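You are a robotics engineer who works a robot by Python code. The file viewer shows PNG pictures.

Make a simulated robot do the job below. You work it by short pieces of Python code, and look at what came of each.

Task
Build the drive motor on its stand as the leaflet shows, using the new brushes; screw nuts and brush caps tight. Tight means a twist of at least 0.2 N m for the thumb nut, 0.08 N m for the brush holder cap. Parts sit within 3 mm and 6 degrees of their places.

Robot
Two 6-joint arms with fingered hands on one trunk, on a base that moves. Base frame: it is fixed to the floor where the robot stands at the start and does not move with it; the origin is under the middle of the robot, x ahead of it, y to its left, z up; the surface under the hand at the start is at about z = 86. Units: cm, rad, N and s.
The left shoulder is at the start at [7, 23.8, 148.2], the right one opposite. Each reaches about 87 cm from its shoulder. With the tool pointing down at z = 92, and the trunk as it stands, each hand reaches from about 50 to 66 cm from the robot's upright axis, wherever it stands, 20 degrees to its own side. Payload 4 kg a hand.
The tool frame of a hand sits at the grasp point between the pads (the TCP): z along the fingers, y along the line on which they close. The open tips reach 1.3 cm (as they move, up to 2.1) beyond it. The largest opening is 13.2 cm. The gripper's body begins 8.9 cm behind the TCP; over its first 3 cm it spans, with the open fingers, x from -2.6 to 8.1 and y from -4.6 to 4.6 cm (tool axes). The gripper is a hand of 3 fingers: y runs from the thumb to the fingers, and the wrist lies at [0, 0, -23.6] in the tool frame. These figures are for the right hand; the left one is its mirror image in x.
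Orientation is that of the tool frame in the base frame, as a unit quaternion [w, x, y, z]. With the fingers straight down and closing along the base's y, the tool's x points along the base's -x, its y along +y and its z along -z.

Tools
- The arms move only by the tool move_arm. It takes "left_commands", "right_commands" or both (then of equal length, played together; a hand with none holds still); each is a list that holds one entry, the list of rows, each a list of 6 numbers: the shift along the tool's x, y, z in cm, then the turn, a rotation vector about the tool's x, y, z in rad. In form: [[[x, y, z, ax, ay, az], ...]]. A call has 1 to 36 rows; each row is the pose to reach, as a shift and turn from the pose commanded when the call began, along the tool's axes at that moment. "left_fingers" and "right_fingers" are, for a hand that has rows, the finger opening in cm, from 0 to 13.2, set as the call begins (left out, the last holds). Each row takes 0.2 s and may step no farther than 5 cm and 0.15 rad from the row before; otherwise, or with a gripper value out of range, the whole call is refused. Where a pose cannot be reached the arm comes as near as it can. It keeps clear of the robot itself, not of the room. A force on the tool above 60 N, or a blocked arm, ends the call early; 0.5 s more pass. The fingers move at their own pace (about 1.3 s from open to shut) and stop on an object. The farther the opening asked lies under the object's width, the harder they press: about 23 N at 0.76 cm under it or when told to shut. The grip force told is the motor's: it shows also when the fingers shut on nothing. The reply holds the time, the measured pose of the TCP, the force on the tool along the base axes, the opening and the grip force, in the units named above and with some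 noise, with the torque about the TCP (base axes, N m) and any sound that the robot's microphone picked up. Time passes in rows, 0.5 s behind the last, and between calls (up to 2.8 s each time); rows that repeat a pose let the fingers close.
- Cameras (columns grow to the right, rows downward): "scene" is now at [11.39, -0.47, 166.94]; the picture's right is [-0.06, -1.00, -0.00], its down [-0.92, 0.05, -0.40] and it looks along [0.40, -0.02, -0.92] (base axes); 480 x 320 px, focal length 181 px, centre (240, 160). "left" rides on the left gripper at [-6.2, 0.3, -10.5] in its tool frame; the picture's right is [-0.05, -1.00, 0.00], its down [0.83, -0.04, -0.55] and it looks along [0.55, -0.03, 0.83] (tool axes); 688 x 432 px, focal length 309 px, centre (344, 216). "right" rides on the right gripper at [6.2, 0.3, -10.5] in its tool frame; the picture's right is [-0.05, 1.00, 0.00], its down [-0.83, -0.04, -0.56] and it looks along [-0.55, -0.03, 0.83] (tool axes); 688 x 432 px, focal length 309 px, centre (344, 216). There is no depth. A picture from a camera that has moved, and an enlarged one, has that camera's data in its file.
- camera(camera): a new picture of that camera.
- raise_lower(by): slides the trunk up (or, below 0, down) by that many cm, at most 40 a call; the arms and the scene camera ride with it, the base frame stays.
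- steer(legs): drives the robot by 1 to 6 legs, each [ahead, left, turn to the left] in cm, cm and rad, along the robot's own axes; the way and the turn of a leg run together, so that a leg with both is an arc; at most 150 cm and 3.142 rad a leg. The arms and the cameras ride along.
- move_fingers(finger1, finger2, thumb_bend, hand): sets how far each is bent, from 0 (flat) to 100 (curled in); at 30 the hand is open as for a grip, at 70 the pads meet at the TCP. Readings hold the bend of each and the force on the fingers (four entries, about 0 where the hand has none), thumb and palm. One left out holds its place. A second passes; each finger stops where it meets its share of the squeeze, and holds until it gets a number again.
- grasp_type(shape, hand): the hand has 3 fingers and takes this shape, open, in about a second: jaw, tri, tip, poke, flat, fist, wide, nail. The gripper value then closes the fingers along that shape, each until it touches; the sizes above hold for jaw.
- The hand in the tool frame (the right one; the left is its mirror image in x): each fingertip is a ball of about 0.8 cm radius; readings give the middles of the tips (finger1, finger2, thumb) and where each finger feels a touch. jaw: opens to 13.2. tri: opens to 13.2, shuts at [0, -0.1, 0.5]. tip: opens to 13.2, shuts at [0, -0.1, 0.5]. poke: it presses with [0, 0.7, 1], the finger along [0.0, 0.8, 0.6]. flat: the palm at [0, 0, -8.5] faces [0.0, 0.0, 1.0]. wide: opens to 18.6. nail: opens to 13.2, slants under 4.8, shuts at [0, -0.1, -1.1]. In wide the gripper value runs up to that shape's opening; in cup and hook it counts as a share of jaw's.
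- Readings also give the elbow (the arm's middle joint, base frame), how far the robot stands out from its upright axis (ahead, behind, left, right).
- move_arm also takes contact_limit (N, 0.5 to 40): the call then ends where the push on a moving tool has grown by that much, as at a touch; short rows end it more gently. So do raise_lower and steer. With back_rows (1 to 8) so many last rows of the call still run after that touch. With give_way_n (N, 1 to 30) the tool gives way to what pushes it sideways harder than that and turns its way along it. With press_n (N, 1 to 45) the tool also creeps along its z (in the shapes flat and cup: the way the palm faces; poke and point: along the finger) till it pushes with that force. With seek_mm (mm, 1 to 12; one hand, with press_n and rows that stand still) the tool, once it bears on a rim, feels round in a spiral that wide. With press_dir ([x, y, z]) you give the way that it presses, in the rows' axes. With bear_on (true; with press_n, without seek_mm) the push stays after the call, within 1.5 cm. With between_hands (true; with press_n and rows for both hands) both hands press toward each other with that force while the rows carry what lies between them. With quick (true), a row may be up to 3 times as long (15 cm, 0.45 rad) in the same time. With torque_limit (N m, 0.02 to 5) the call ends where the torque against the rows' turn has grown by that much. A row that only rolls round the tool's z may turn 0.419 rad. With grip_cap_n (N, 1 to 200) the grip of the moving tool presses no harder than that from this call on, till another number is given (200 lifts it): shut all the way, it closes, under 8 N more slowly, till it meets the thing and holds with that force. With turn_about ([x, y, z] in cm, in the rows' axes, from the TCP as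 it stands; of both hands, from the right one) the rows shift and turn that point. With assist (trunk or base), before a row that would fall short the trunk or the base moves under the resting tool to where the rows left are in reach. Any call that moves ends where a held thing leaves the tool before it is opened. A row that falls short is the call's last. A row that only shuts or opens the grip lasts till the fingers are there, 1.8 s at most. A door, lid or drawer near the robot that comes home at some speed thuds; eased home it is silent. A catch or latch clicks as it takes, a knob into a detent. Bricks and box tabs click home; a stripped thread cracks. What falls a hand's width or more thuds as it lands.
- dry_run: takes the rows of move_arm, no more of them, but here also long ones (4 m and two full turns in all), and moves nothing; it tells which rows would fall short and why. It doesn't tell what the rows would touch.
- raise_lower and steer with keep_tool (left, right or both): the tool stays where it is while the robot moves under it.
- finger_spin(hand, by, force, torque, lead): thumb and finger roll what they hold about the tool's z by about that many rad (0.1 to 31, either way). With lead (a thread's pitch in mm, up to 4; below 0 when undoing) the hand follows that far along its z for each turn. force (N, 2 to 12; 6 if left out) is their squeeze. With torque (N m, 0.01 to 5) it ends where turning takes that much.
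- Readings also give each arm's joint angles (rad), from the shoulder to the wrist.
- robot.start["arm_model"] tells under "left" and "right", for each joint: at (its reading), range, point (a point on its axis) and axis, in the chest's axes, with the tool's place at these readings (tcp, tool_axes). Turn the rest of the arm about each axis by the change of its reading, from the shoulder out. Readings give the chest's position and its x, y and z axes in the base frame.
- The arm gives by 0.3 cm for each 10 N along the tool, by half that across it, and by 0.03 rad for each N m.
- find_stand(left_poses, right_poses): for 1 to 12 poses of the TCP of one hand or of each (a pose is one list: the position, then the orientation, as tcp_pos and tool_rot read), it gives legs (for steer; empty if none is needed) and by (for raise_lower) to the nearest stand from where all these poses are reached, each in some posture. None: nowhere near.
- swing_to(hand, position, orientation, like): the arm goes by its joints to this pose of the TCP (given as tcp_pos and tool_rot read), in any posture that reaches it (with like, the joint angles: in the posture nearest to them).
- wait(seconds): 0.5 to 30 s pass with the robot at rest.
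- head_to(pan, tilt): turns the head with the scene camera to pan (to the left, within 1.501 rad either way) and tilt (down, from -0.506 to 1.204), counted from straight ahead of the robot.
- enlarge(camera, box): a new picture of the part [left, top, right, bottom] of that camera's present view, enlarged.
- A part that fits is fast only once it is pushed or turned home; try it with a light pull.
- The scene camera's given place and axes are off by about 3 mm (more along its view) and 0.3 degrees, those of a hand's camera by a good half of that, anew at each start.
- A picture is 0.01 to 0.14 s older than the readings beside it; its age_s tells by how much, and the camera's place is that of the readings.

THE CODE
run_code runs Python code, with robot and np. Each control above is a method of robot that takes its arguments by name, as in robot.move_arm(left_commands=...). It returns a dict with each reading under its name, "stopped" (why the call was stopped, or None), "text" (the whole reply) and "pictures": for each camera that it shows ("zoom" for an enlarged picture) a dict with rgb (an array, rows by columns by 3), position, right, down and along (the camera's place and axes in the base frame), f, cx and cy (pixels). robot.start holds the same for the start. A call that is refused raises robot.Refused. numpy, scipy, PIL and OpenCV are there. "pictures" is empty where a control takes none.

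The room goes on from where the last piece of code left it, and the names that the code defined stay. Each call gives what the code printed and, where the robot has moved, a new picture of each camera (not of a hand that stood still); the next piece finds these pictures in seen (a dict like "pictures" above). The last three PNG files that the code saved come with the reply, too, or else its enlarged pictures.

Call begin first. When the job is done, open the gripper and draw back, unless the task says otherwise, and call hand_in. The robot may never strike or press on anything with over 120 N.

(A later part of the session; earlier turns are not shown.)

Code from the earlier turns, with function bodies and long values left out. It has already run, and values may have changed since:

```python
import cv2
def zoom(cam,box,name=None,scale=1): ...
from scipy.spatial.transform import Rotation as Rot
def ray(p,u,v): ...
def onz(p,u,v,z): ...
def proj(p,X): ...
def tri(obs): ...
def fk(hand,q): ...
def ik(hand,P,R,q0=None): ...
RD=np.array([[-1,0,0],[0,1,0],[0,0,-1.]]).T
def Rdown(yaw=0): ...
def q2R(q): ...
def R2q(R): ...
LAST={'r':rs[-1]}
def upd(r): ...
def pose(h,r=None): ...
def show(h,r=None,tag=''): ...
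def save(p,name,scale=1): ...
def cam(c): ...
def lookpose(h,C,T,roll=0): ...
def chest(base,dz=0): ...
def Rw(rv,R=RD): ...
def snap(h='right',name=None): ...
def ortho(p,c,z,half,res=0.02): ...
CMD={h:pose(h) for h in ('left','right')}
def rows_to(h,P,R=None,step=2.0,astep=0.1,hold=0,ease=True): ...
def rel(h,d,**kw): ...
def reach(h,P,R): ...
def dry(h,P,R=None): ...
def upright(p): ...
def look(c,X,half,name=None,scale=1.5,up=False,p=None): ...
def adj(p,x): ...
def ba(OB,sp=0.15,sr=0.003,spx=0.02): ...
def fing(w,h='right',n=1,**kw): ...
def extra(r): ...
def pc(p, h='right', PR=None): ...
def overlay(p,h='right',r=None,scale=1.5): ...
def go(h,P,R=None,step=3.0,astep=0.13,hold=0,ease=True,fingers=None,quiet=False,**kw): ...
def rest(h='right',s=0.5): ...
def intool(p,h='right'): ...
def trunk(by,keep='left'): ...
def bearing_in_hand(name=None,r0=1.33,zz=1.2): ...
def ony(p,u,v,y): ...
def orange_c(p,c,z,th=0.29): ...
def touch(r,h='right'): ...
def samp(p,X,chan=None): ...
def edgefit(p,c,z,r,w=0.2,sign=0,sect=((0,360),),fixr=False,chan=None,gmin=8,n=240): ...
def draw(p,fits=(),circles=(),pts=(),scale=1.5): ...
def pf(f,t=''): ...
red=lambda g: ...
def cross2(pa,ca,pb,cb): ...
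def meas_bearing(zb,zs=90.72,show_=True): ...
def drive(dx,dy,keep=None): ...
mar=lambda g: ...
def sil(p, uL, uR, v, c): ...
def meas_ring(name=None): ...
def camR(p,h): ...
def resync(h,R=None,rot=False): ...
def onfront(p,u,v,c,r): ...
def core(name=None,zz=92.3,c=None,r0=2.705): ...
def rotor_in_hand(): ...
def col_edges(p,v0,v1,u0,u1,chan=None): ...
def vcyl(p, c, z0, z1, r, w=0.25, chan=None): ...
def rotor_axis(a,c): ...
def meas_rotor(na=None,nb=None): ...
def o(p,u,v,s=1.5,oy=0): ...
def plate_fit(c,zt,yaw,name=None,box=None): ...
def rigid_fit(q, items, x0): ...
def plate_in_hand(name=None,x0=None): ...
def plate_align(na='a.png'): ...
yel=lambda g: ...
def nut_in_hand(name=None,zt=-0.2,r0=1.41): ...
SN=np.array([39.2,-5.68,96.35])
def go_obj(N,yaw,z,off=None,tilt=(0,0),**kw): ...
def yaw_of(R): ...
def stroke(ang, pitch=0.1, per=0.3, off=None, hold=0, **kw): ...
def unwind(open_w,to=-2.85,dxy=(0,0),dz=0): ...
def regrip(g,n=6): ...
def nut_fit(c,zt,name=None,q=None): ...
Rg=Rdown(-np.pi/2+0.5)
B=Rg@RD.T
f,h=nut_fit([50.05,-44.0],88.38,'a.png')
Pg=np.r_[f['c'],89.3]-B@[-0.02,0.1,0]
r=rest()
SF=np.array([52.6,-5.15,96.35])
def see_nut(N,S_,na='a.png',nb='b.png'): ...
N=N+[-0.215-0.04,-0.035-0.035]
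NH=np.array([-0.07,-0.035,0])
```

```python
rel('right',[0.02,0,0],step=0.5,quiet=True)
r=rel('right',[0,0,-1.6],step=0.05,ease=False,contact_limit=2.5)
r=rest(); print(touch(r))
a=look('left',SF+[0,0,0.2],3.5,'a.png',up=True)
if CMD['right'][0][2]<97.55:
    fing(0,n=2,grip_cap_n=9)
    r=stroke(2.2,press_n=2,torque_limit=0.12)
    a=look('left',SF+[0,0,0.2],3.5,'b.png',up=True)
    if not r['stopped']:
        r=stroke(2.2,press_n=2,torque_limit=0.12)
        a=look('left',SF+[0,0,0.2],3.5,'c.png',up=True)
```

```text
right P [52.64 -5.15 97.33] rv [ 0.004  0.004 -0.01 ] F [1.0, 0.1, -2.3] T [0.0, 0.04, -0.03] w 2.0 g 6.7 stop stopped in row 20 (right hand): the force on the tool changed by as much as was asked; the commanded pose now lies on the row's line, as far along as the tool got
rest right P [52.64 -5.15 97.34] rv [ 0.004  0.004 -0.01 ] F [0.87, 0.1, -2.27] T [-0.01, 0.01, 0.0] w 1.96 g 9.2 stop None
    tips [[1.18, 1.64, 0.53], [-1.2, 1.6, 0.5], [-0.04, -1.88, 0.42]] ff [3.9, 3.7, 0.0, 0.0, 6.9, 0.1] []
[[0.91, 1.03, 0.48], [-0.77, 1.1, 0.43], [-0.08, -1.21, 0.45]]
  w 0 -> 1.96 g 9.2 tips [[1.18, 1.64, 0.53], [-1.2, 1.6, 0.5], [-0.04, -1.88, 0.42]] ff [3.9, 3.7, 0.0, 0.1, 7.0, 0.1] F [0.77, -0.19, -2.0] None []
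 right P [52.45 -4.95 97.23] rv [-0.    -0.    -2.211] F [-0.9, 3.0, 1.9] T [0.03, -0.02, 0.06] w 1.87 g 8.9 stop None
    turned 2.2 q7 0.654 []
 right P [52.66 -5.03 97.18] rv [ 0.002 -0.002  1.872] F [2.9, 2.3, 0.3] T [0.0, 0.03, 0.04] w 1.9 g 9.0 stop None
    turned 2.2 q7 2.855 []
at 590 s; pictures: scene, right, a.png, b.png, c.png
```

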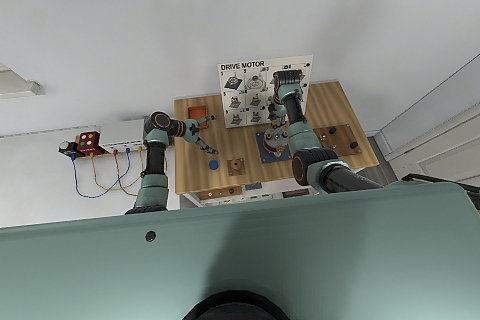

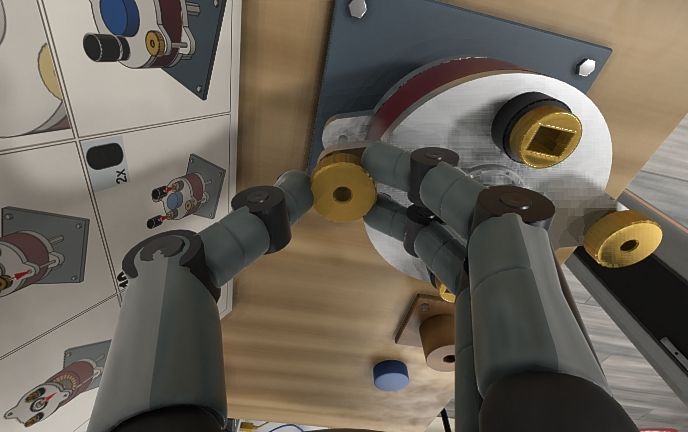

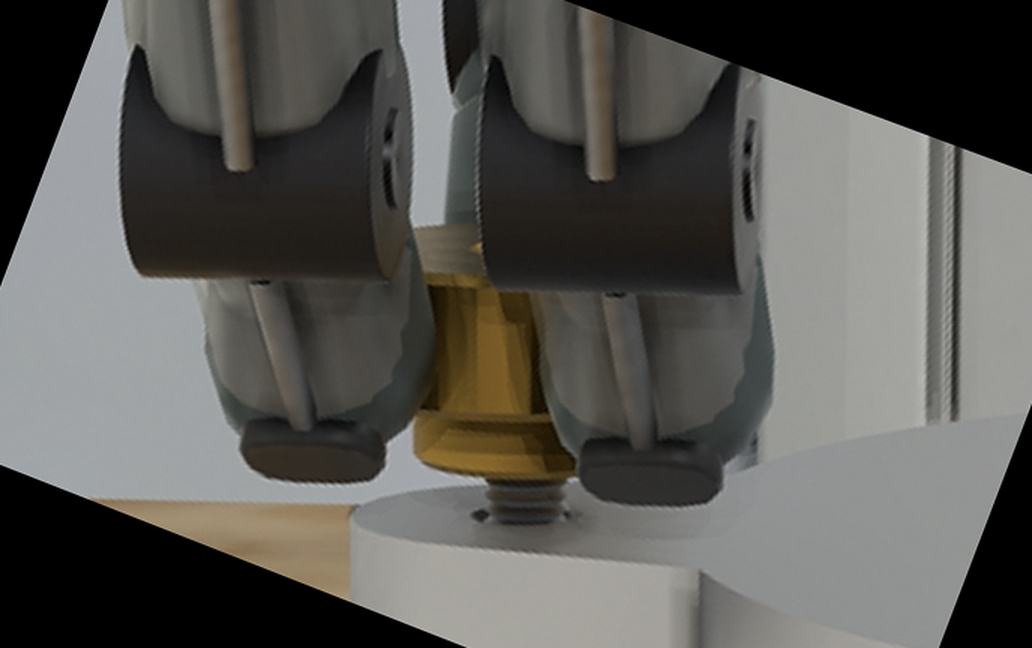

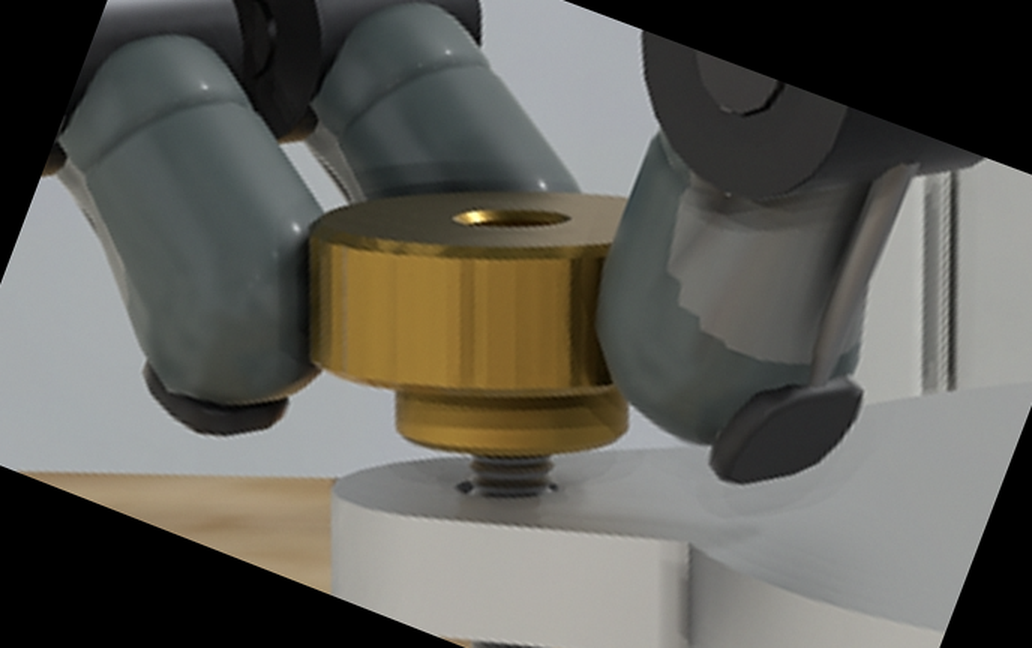

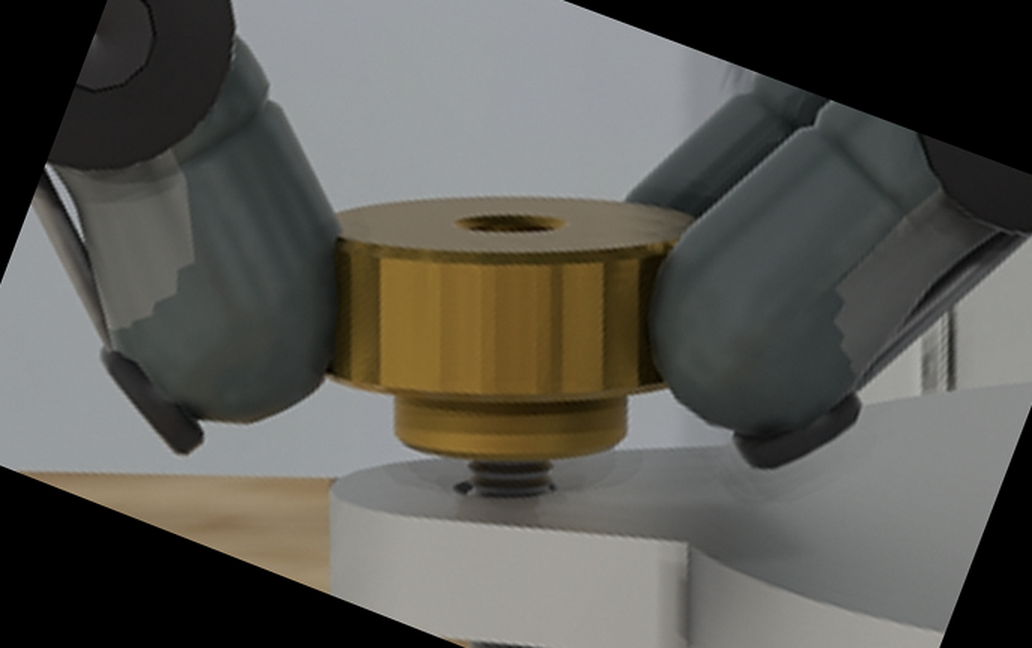

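```python
def axis(): return CMD['right'][0]+CMD['right'][1]@RD.T@NH
def recentre(newNH,dxy=(0,0),dz=0):
    global NH
    A=axis()+[dxy[0],dxy[1],dz]; NH=np.array(newNH,float)
    go('right',A-CMD['right'][1]@RD.T@NH,step=0.5,quiet=True)
fing(3.4,n=3); recentre([-0.02,0.08,0],(0.03,0.05),0.04)
for i in range(3):
    unwind(3.4,dz=0.03 if i else 0); regrip(9)
    r=stroke(5.7,torque_limit=0.1,per=0.28,pitch=0.1)
    if r['stopped']: break
a=look('left',SF+[0,0,0.2],3.5,'a.png',up=True)
```

```text
w 3.4 -> 3.4 g 0.2 tips [[1.29, 2.51, 0.52], [-1.2, 2.56, 0.49], [0.02, -2.69, 0.45]] ff [0.1, 0.1, 0.0, 0.0, 0.1, 0.0] F [0.7, 0.8, 0.44] None []
  w 3.4 -> 3.4 g 0.0 tips [[1.29, 2.51, 0.52], [-1.2, 2.56, 0.49], [0.02, -2.69, 0.45]] ff [0.1, 0.0, 0.1, 0.0, 0.1, 0.1] F [0.03, -0.09, -0.07] None []
 right P [52.7  -5.16 97.08] rv [-0.002  0.002  1.294] F [0.0, 0.5, 0.3] T [-0.01, 0.04, -0.03] w 3.4 g 0.0 stop None
    turned -5.7 q7 -2.852 []
  w 0 -> 1.85 g 8.6 tips [[1.13, 1.71, 0.55], [-1.17, 1.8, 0.51], [0.06, -1.9, 0.39]] ff [3.9, 4.0, 0.0, 0.0, 8.1, 0.0] F [0.06, 0.0, 0.12] None []
    touch [[0.88, 1.23, 0.52], [-0.91, 1.19, 0.48], [0.0, -1.05, 0.31]]
 right P [52.8  -5.08 97.  ] rv [0.    0.    1.877] F [1.7, 2.2, 0.1] T [0.02, -0.01, 0.06] w 1.78 g 9.2 stop None
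    turned 5.7 q7 2.852 []
  w 3.4 -> 3.44 g 0.0 tips [[1.23, 2.51, 0.54], [-1.21, 2.52, 0.46], [-0.04, -2.75, 0.37]] ff [0.0, 0.0, 0.0, 0.1, 0.0, 0.0] F [0.44, 0.46, -0.07] None []
 right P [52.71 -5.16 97.05] rv [ 0.002 -0.002  1.293] F [0.2, 0.2, -0.3] T [0.0, 0.02, 0.01] w 3.43 g 0.0 stop None
    turned -5.7 q7 -2.85 []
  w 0 -> 2.03 g 6.0 tips [[1.16, 1.57, 0.49], [-1.16, 1.81, 0.5], [0.07, -1.88, 0.35]] ff [2.8, 3.0, 0.0, 0.1, 4.7, 0.1] F [-0.64, -0.11, 0.14] None []
    touch [[0.85, 1.1, 0.39], [-0.92, 1.23, 0.49], [-0.04, -1.2, 0.34]]
 right P [52.65 -5.23 96.9 ] rv [-0.007 -0.002  1.87 ] F [2.1, 0.5, 0.4] T [-0.03, 0.0, 0.05] w 1.88 g 8.8 stop None
    turned 5.7 q7 2.855 []
  w 3.4 -> 3.47 g 0.0 tips [[1.21, 2.61, 0.48], [-1.25, 2.49, 0.51], [0.02, -2.56, 0.39]] ff [0.0, 0.0, 0.0, 0.1, 0.0, 0.1] F [0.6, -0.09, 0.35] None []
 right P [52.68 -5.11 96.95] rv [0.004 0.002 1.3  ] F [0.4, -0.2, 0.2] T [-0.01, -0.01, -0.01] w 3.47 g 0.0 stop None
    turned -5.7 q7 -2.855 []
  w 0 -> 1.95 g 7.7 tips [[1.23, 1.68, 0.51], [-1.23, 1.74, 0.45], [0.0, -1.91, 0.38]] ff [2.9, 3.5, 0.0, 0.0, 7.0, 0.0] F [0.3, 0.09, 0.08] None []
    touch [[0.74, 1.2, 0.5], [-0.82, 1.2, 0.43], [0.04, -1.18, 0.41]]
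 right P [52.73 -5.02 96.92] rv [-0.005  0.     1.875] F [0.6, 2.1, -0.8] T [0.03, 0.02, 0.03] w 1.88 g 8.7 stop None
    turned 5.7 q7 2.852 []
at 628 s; pictures: scene, right, a.png
```

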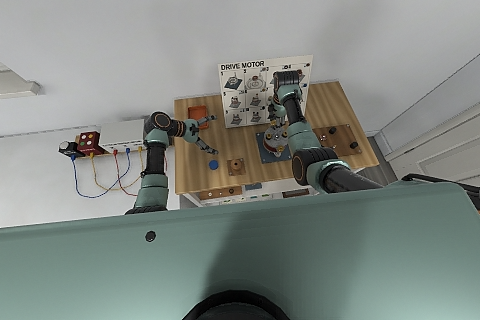

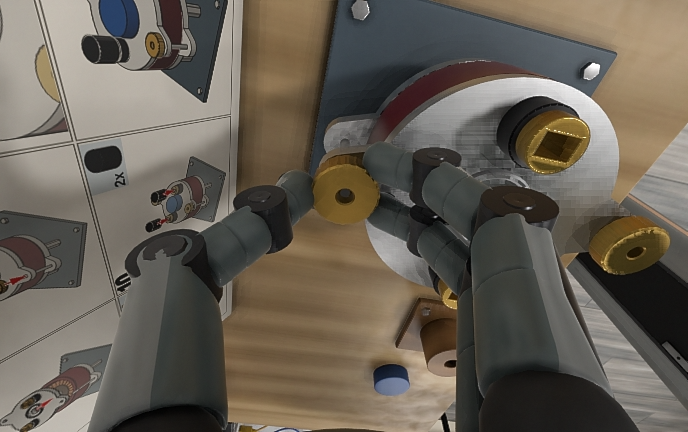

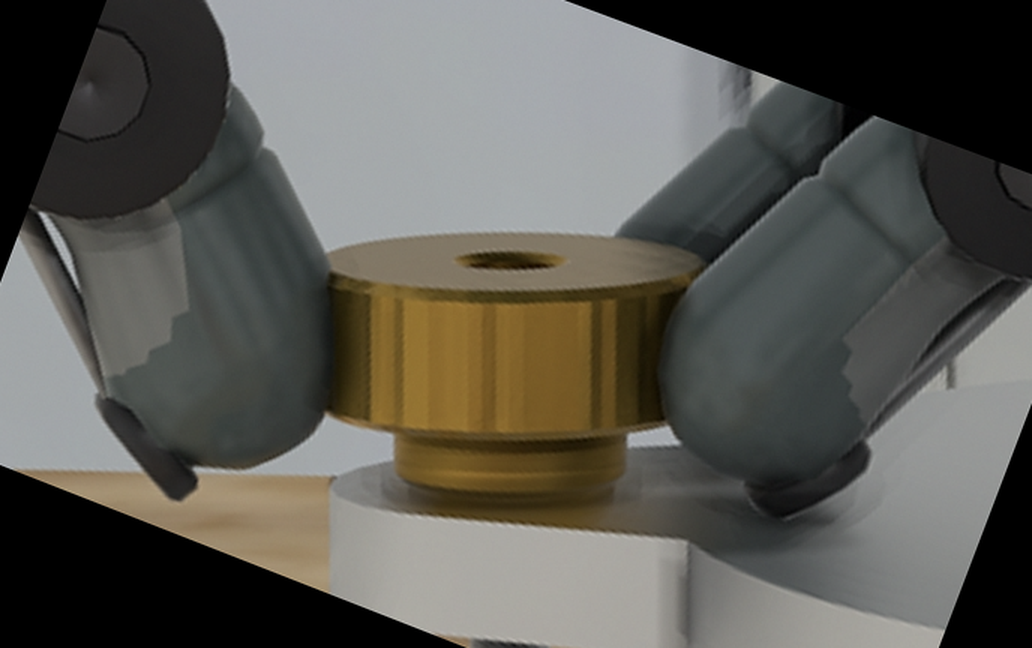

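```python
unwind(3.4,dxy=(0.03,0.04),dz=0.08); regrip(10)
r=stroke(5.4,torque_limit=0.09,per=0.15,pitch=0.05)
ts=[upd(robot.wait(seconds=0.5))['right_wrist_torque'][2] for i in range(4)]; print(ts,np.mean(ts)); show('right')
a=look('left',SF+[0,0,0.2],3.5,'a.png',up=True)
```

```text
w 3.4 -> 3.4 g 0.0 tips [[1.22, 2.36, 0.58], [-1.17, 2.48, 0.5], [-0.04, -2.58, 0.37]] ff [0.0, 0.1, 0.0, 0.0, 0.0, 0.0] F [0.44, 0.94, 0.07] None []
 right P [52.82 -5.12 96.92] rv [ 0.    -0.002  1.291] F [0.3, -0.7, 0.6] T [-0.01, -0.02, 0.0] w 3.4 g 0.1 stop None
    turned -5.7 q7 -2.848 []
  w 0 -> 2.02 g 7.3 tips [[1.19, 1.74, 0.48], [-1.19, 1.8, 0.42], [0.04, -1.84, 0.37]] ff [2.2, 3.9, 0.0, 0.0, 6.7, 0.1] F [-0.01, 0.01, 0.05] None []
    touch [[0.71, 1.16, 0.51], [-0.84, 1.34, 0.52], [-0.01, -1.22, 0.36]]
Traceback (most recent call last):
  File "code95", line 3, in <module>
    r=stroke(5.4,torque_limit=0.09,per=0.15,pitch=0.05)
  File "code86", line 11, in stroke
    r=upd(robot.move_arm(right_commands=[rows],turn_about=[float(x) for x in t],**kw))
          ~~~~~~~~~~~~~~^^^^^^^^^^^^^^^^^^^^^^^^^^^^^^^^^^^^^^^^^^^^^^^^^^^^^^^^^^^^^
Refused: the rows must be a list of 1 to 36 entries
at 635 s; pictures: scene, right
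```

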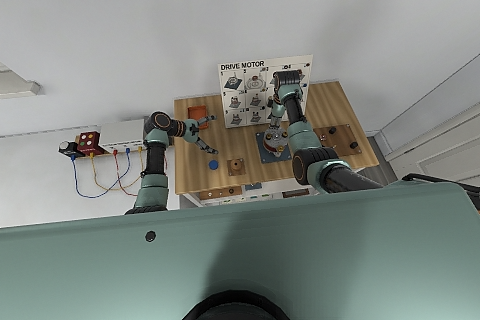

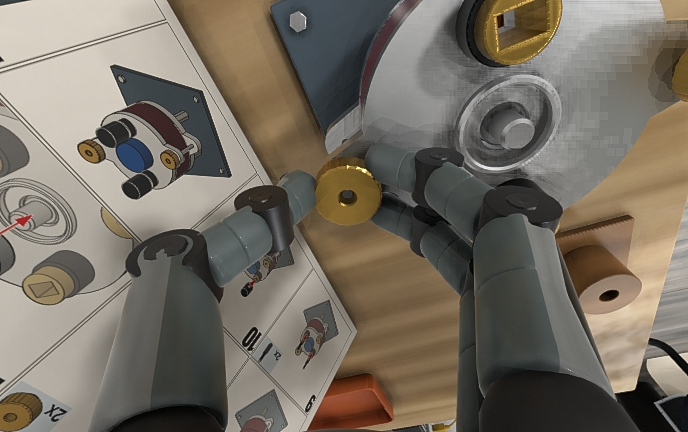

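```python
def tz(n=5):
    ts=[upd(robot.wait(seconds=0.5))['right_wrist_torque'][2] for i in range(n)]; print('    Tz',ts,round(np.mean(ts),3),'g',LAST['r']['right_grip_force'],'F',LAST['r']['right_mean force'],extra(LAST['r'])); return np.mean(ts)
r=stroke(5.3,torque_limit=0.09,per=0.15,pitch=0.05)
tz()
a=look('left',SF+[0,0,0.2],3.5,'a.png',up=True)
```

```text
right P [52.78 -5.09 96.88] rv [0.    0.    2.274] F [1.9, 0.6, 0.8] T [0.05, -0.01, 0.05] w 1.91 g 10.2 stop None
    turned 5.3 q7 2.456 []
    Tz [0.07, 0.04, 0.04, 0.04, 0.08] 0.054 g 10.0 F [2.19, -0.15, 0.42] []
at 645 s; pictures: scene, right, a.png
```

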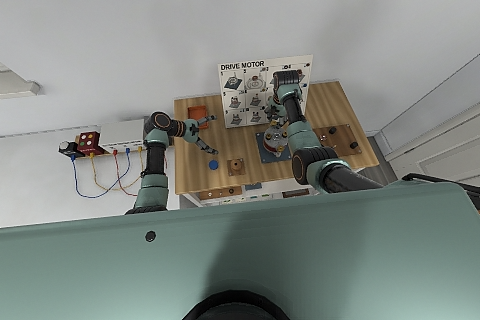

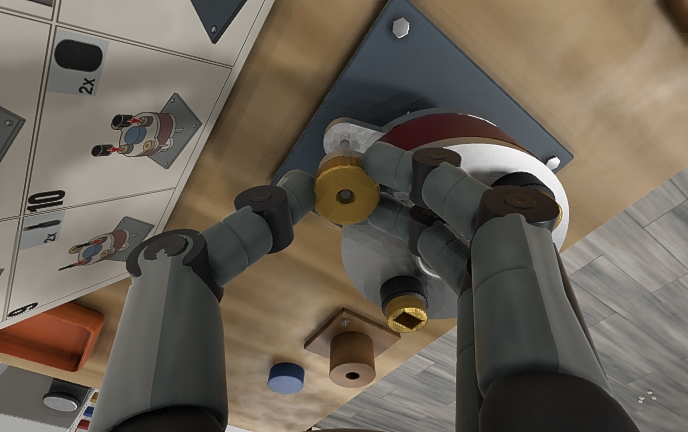

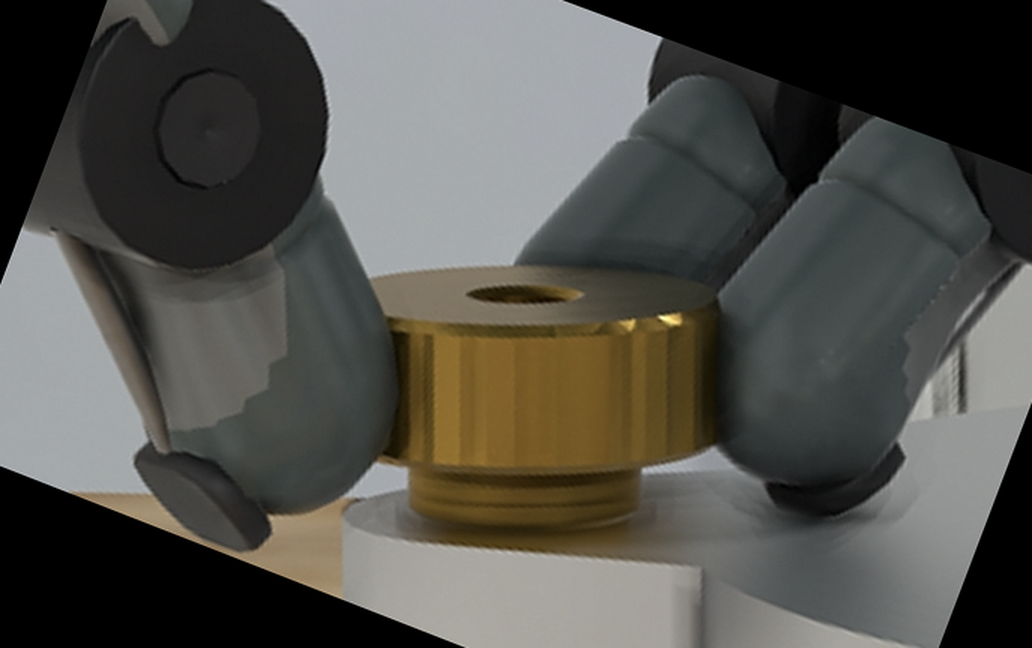

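```python
unwind(3.4,dxy=(0.04,0.0),dz=0.02); regrip(12)
r=stroke(4.2,torque_limit=0.11,per=0.12,pitch=0.03)
tz()
a=look('left',SF+[0,0,0.2],3.5,'a.png',up=True)
```

```text
w 3.4 -> 3.39 g 0.0 tips [[1.19, 2.48, 0.55], [-1.2, 2.34, 0.57], [0.02, -2.53, 0.42]] ff [0.1, 0.0, 0.0, 0.0, 0.0, 0.0] F [0.6, -0.01, -0.29] None []
 right P [52.74 -5.12 96.87] rv [ 0.004 -0.002  1.297] F [0.3, -0.6, 0.2] T [-0.01, 0.03, -0.01] w 3.39 g 0.0 stop None
    turned -5.3 q7 -2.854 []
  w 0 -> 1.87 g 8.2 tips [[1.17, 1.71, 0.54], [-1.15, 1.73, 0.44], [-0.02, -1.93, 0.34]] ff [3.0, 4.3, 0.0, 0.1, 8.4, 0.0] F [0.76, -0.32, 0.07] None []
    touch [[0.68, 1.34, 0.52], [-0.75, 1.32, 0.56], [-0.08, -1.24, 0.4]]
 right P [52.74 -5.22 96.93] rv [0.004 0.004 0.472] F [-1.5, -1.2, 0.3] T [0.0, 0.04, 0.05] w 1.91 g 11.7 stop stopped in row 8 (right hand): the torque grew by the amount asked; the commanded pose is now the measured one
    turned 0.82 q7 -2.03 ['stopped in row 8 (right hand): the torque grew by the amount asked; the commanded pose is now the measured one']
    Tz [0.04, 0.06, 0.07, 0.04, 0.09] 0.06 g 12.2 F [-0.96, -0.22, 0.15] []
at 658 s; pictures: scene, right, a.png
```

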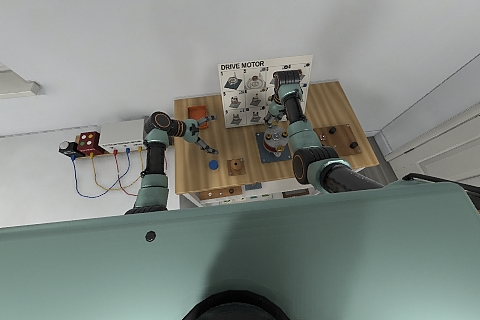

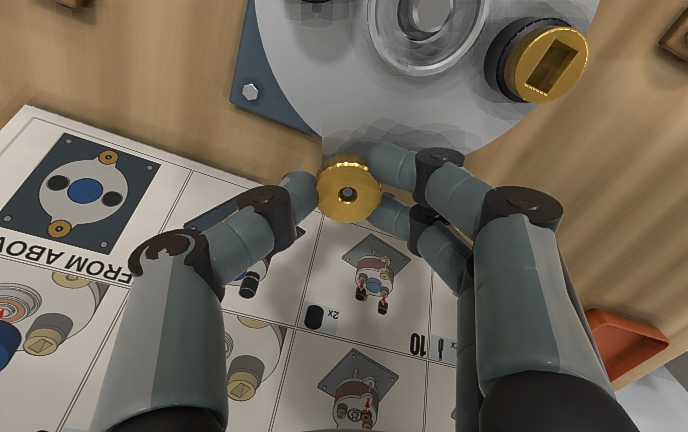

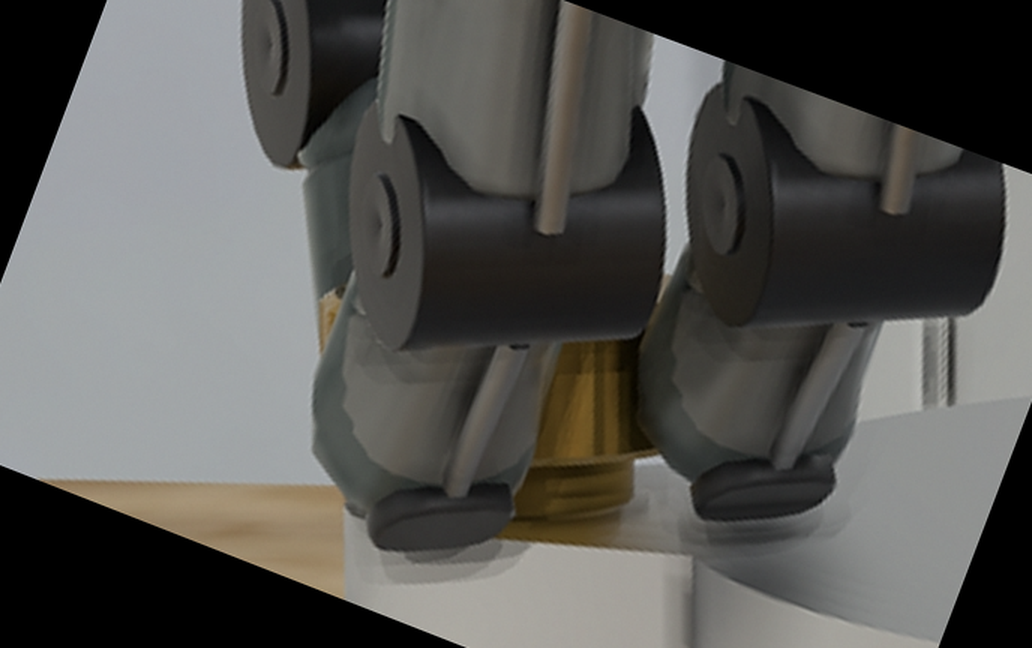

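```python
def creep(step,target,nmax,pitch=0.0,navg=3,stopdrop=True):
    hist=[]
    for i in range(nmax):
        if LAST['r']['right_joint angles'][6]+step>2.92: print('wrist end'); break
        t=RD.T@NH; n=max(1,int(np.ceil(step/0.06)))
        rows=[[0,0,float(pitch*step*k/n/6.283),0,0,float(step*k/n)] for k in range(1,n+1)]
        P,R=CMD['right']
        r=upd(robot.move_arm(right_commands=[rows],turn_about=[float(x) for x in t]))
        Rn=R@Rot.from_rotvec([0,0,step]).as_matrix(); CMD['right']=(P+R@t-Rn@t+R[:,2]*pitch*step/6.283,Rn)
        ts=[r['right_wrist_torque'][2]]+[upd(robot.wait(seconds=0.5))['right_wrist_torque'][2] for k in range(navg-1)]
        m=float(np.mean(ts)); hist.append(round(m,3))
        print(i,'q7',r['right_joint angles'][6],'Tz',ts,round(m,3),'g',r['right_grip_force'],'F',LAST['r'].get('right_mean force'),r['stopped'],extra(r))
        if m>=target or r['stopped']: break
    return hist
h=creep(0.12,0.10,12)
```

```text
0 q7 -1.911 Tz [0.11, 0.14, 0.12] 0.123 g 11.5 F [-0.97, -0.17, 0.24] None []
at 660 s; pictures: scene, right
```

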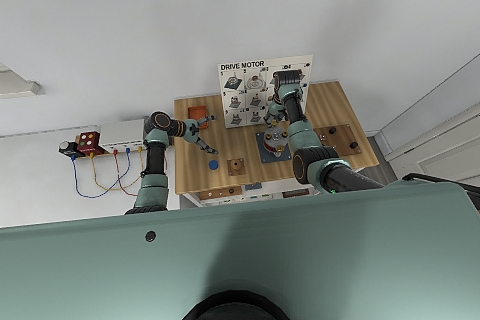

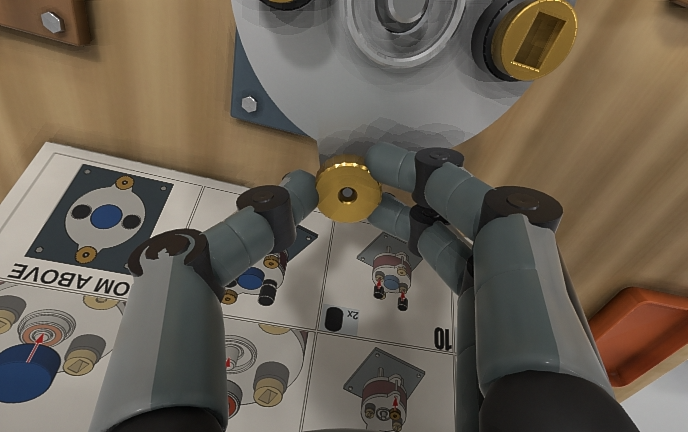

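```python
fing(4.2,n=3)
FAR=axis(); print('far axis',FAR)
rel('right',[0,0,3.5],step=1.5)
NH=np.array([-0.02,0.08,0])
go_obj([39.1,-5.65],1.25,100.4,step=2,astep=0.13)
go_obj([39.1,-5.65],1.25,98.3,step=1)
f,h=nut_fit([39.1,-5.65],96.6,'a.png')
a=look('left',SN+[0,0,0.8],4.5,'b.png',up=True); print(LAST['r']['right_joint angles'])
```

```text
w 4.2 -> 4.11 g 0.0 tips [[1.25, 2.85, 0.45], [-1.23, 2.89, 0.61], [-0.06, -3.03, 0.45]] ff [0.0, 0.0, 0.0, 0.0, 0.0, 0.0] F [-0.55, -0.14, 0.16] None []
far axis [52.466 -5.132 97.062]
 right P [ 52.72  -5.22 100.33] rv [0.006 0.004 0.35 ] F [0.3, -0.2, 1.2] T [0.0, 0.01, 0.02] w 4.11 g 0.2 stop None
 right P [ 39.36  -5.58 100.3 ] rv [0.006 0.    1.24 ] F [-0.1, -0.2, 0.4] T [-0.02, -0.01, -0.02] w 4.11 g 0.1 stop None
 right P [39.35 -5.41 98.19] rv [0.006 0.002 1.238] F [0.5, 0.1, -0.9] T [0.01, -0.01, 0.01] w 4.11 g 0.0 stop None
blob [39.153 -5.685] 5.406000000000001
rim (array([39.134, -5.702]), np.float64(1.436), 96.6, 197, 217, 0.014)
hole (array([39.138, -5.693]), np.float64(0.35), 96.6, 86, 86, 0.008)
[0.124, -0.052, 0.0, 1.728, -0.049, -1.855, -2.82]
at 666 s; pictures: scene, right, a.png, b.png
```

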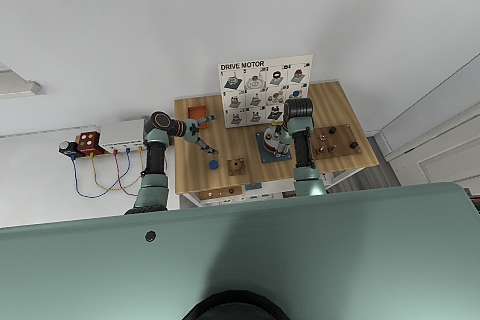

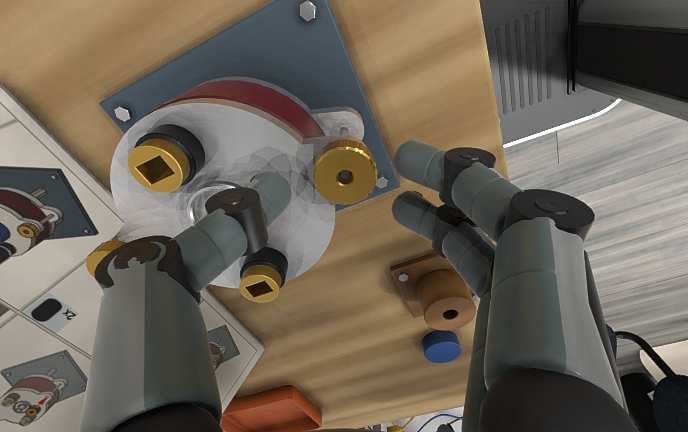

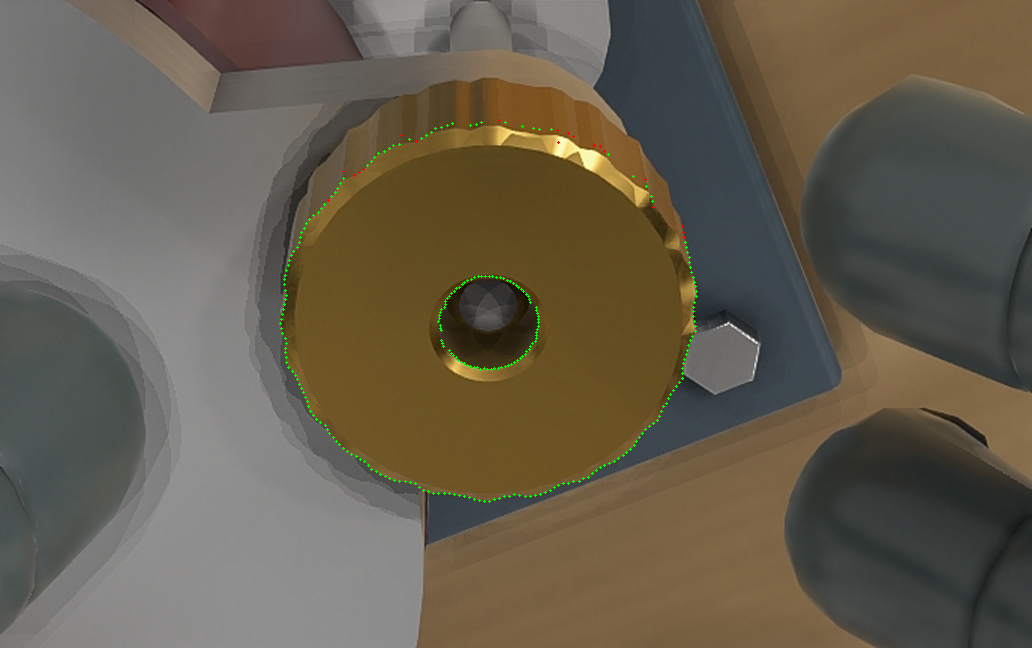

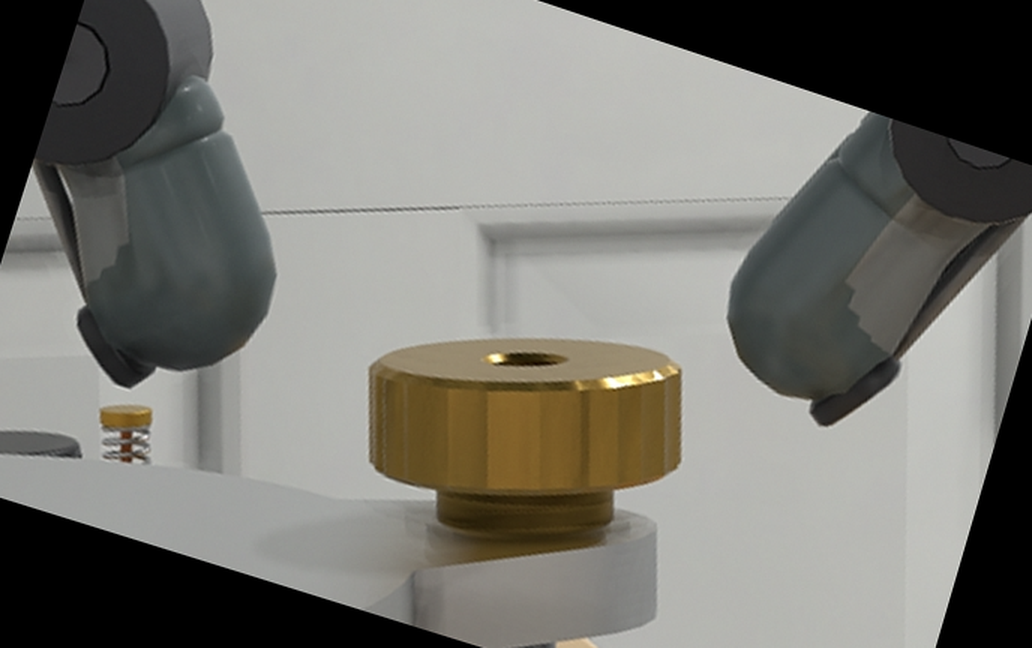

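```python
fing(3.5,n=3)
go_obj([39.12,-5.74],1.25,98.0,step=0.5)
r=rel('right',[0,0,-0.75],step=0.08,ease=False,contact_limit=2.5)
a=look('left',SN+[0,0,0.4],4.5,up=True); save(overlay(a),'b.png')
nut_in_hand()
```

```text
w 3.5 -> 3.3 g 0.1 tips [[1.16, 2.53, 0.48], [-1.16, 2.55, 0.64], [0.01, -2.62, 0.45]] ff [0.0, 0.1, 0.0, 0.0, 0.0, 0.0] F [-0.07, 0.14, -0.02] None []
 right P [39.31 -5.58 97.86] rv [0.006 0.002 1.238] F [-0.4, -0.5, 1.3] T [0.01, 0.01, -0.02] w 3.35 g 0.1 stop None
 right P [39.36 -5.52 97.25] rv [0.006 0.002 1.238] F [-0.3, -1.0, -0.3] T [-0.04, 0.0, -0.02] w 3.35 g 0.1 stop None
nut in hand [-0.085  0.062 -0.568] raw [-0.287  0.07 ] 1.364 183 hole (array([-0.311,  0.053]), np.float64(0.361), 51)
at 670 s; pictures: scene, right, b.png
```

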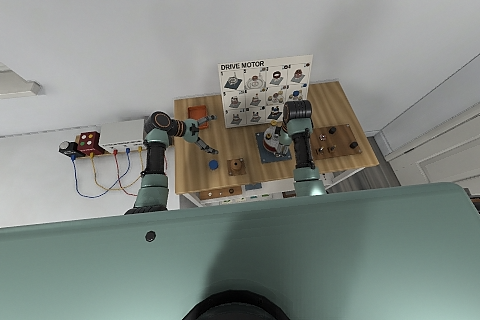

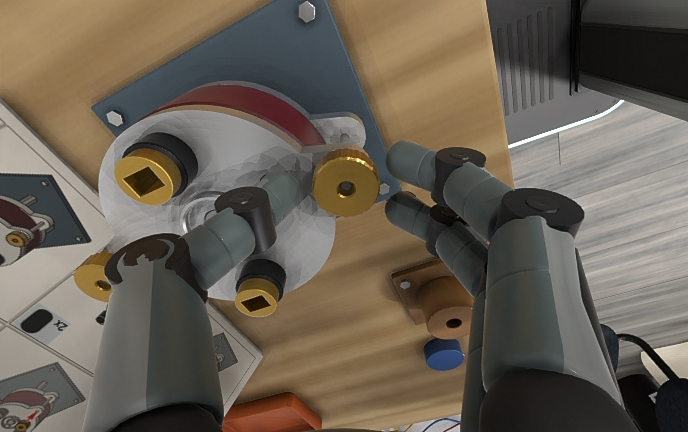

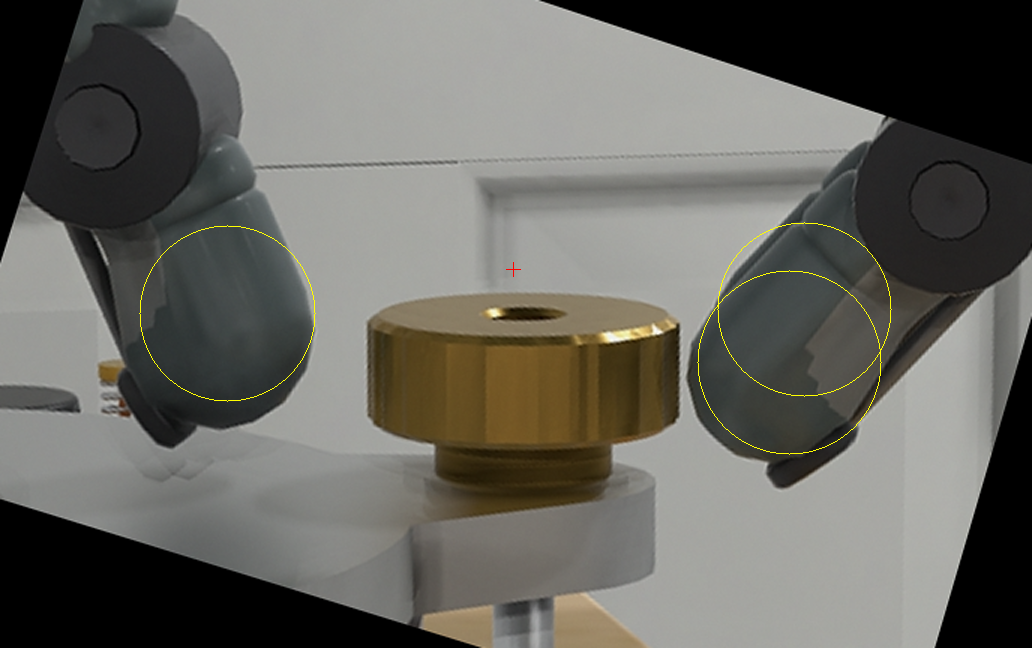

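```python
B=CMD['right'][1]@RD.T
rel('right',B@[-0.14,0,-0.08],step=0.5,quiet=True)
regrip(12); nut_in_hand()
r=stroke(5.3,torque_limit=0.12,per=0.15,pitch=0.05)
tz(3)
```

```text
w 0 -> 1.78 g 11.9 tips [[1.16, 1.55, 0.49], [-1.2, 1.69, 0.52], [0.01, -1.87, 0.43]] ff [5.4, 6.3, 0.0, 0.0, 11.1, 0.0] F [-0.26, -0.12, 0.1] None []
    touch [[0.8, 1.17, 0.54], [-0.78, 1.2, 0.48], [-0.11, -1.18, 0.41]]
nut in hand [ 0.135  0.055 -0.385] raw [0.028 0.059] 1.386 125 hole (array([0.045, 0.053]), np.float64(0.364), 42)
 right P [39.39 -5.6  96.91] rv [ 0.007 -0.005  2.226] F [0.3, -0.5, -0.2] T [0.01, -0.01, 0.12] w 1.83 g 12.4 stop None
    turned 5.3 q7 2.475 []
    Tz [0.13, 0.13, 0.11] 0.123 g 11.8 F [-0.62, -0.33, 0.1] []
at 683 s; pictures: scene, right, 1028_zoom.png
```

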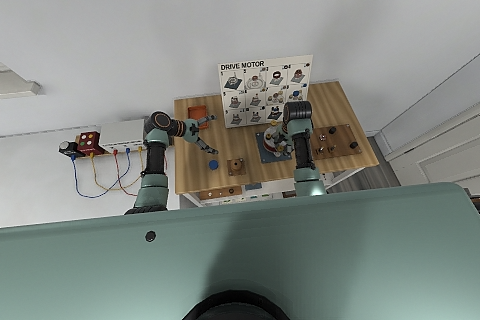

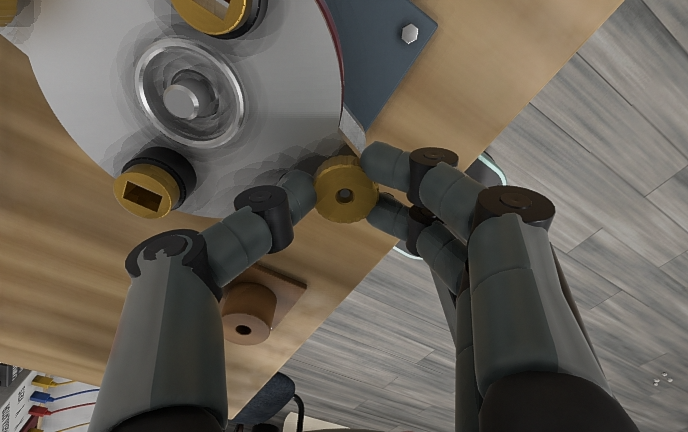

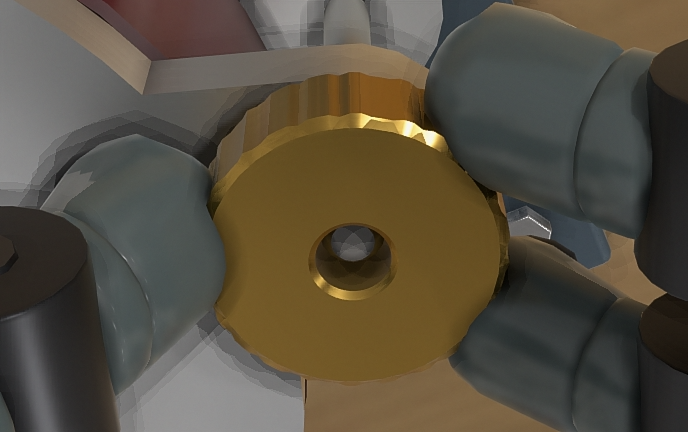

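```python
unwind(3.4,to=-1.5); regrip(24,n=8); tz(3)
h=creep(0.07,0.29,25)
a=look('left',SN+[0,0,0.2],3.5,'a.png',up=True)
```

```text
w 3.4 -> 3.3 g 0.2 tips [[1.18, 2.43, 0.53], [-1.25, 2.58, 0.58], [0.04, -2.61, 0.42]] ff [0.0, 0.1, 0.0, 0.0, 0.1, 0.0] F [-0.09, -0.12, -0.1] None []
 right P [39.25 -5.82 97.04] rv [ 0.006  0.008 -0.076] F [-0.3, -0.5, -0.2] T [0.0, 0.0, 0.0] w 3.33 g 0.0 stop None
    turned -3.98 q7 -1.504 []
  w 0 -> 1.85 g 23.8 tips [[1.15, 1.72, 0.48], [-1.25, 1.58, 0.48], [-0.03, -1.73, 0.31]] ff [12.5, 12.3, 0.0, 0.0, 22.3, 0.0] F [-0.02, -0.13, -0.11] None []
    touch [[0.75, 1.39, 0.57], [-0.84, 1.3, 0.48], [0.05, -1.09, 0.34]]
    Tz [0.07, 0.05, 0.06] 0.06 g 22.9 F [-0.37, -0.24, -0.15] []
0 q7 -1.433 Tz [0.1, 0.06, 0.05] 0.07 g 22.9 F [-1.51, 0.18, 0.02] None []
1 q7 -1.367 Tz [0.09, 0.07, 0.06] 0.073 g 23.2 F [-3.11, 1.42, 0.2] None []
2 q7 -1.293 Tz [0.13, 0.13, 0.14] 0.133 g 22.9 F [-2.76, 0.04, 0.01] None []
3 q7 -1.222 Tz [0.15, 0.18, 0.14] 0.157 g 23.4 F [-3.25, 0.4, 0.73] None []
4 q7 -1.155 Tz [0.13, 0.17, 0.11] 0.137 g 22.4 F [-1.35, 0.55, -0.02] None []
5 q7 -1.087 Tz [0.19, 0.13, 0.14] 0.153 g 23.1 F [-1.72, 0.18, 0.05] None []
6 q7 -1.016 Tz [0.16, 0.16, 0.15] 0.157 g 22.7 F [-3.0, 0.6, 0.37] None []
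7 q7 -0.946 Tz [0.16, 0.17, 0.17] 0.167 g 23.3 F [-3.25, 0.92, 0.15] None []
8 q7 -0.874 Tz [0.17, 0.19, 0.16] 0.173 g 23.3 F [-3.29, 0.97, -0.01] None []
9 q7 -0.805 Tz [0.23, 0.18, 0.18] 0.197 g 22.7 F [-3.21, 0.95, 0.19] None []
10 q7 -0.737 Tz [0.18, 0.15, 0.19] 0.173 g 23.0 F [-3.4, 1.35, -0.16] None []
11 q7 -0.665 Tz [0.19, 0.22, 0.15] 0.187 g 23.5 F [-2.52, 0.98, 0.15] None []
12 q7 -0.597 Tz [0.13, 0.1, 0.09] 0.107 g 22.9 F [-0.82, -0.33, 0.15] None []
13 q7 -0.525 Tz [0.19, 0.16, 0.19] 0.18 g 23.4 F [-2.58, 0.82, -0.28] None []
14 q7 -0.461 Tz [0.18, 0.23, 0.15] 0.187 g 22.8 F [-1.46, 0.33, 0.07] None []
15 q7 -0.391 Tz [0.21, 0.22, 0.21] 0.213 g 22.9 F [-2.17, -2.0, -0.21] None []
16 q7 -0.323 Tz [0.23, 0.21, 0.23] 0.223 g 23.8 F [-3.84, -2.1, -0.01] None []
17 q7 -0.251 Tz [0.21, 0.22, 0.24] 0.223 g 22.5 F [-3.05, -2.08, -0.22] None []
18 q7 -0.178 Tz [0.26, 0.22, 0.23] 0.237 g 23.0 F [-3.22, -1.96, -0.02] None []
19 q7 -0.11 Tz [0.22, 0.21, 0.26] 0.23 g 22.9 F [-3.8, -1.43, -0.15] None []
20 q7 -0.042 Tz [0.27, 0.29, 0.24] 0.267 g 23.2 F [-5.68, -0.11, -0.12] None []
21 q7 0.028 Tz [0.29, 0.28, 0.26] 0.277 g 22.9 F [-5.17, -0.07, -0.19] None []
22 q7 0.103 Tz [0.29, 0.28, 0.3] 0.29 g 23.0 F [-5.74, -0.65, -0.47] None []
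at 731 s; pictures: scene, right, a.png
```

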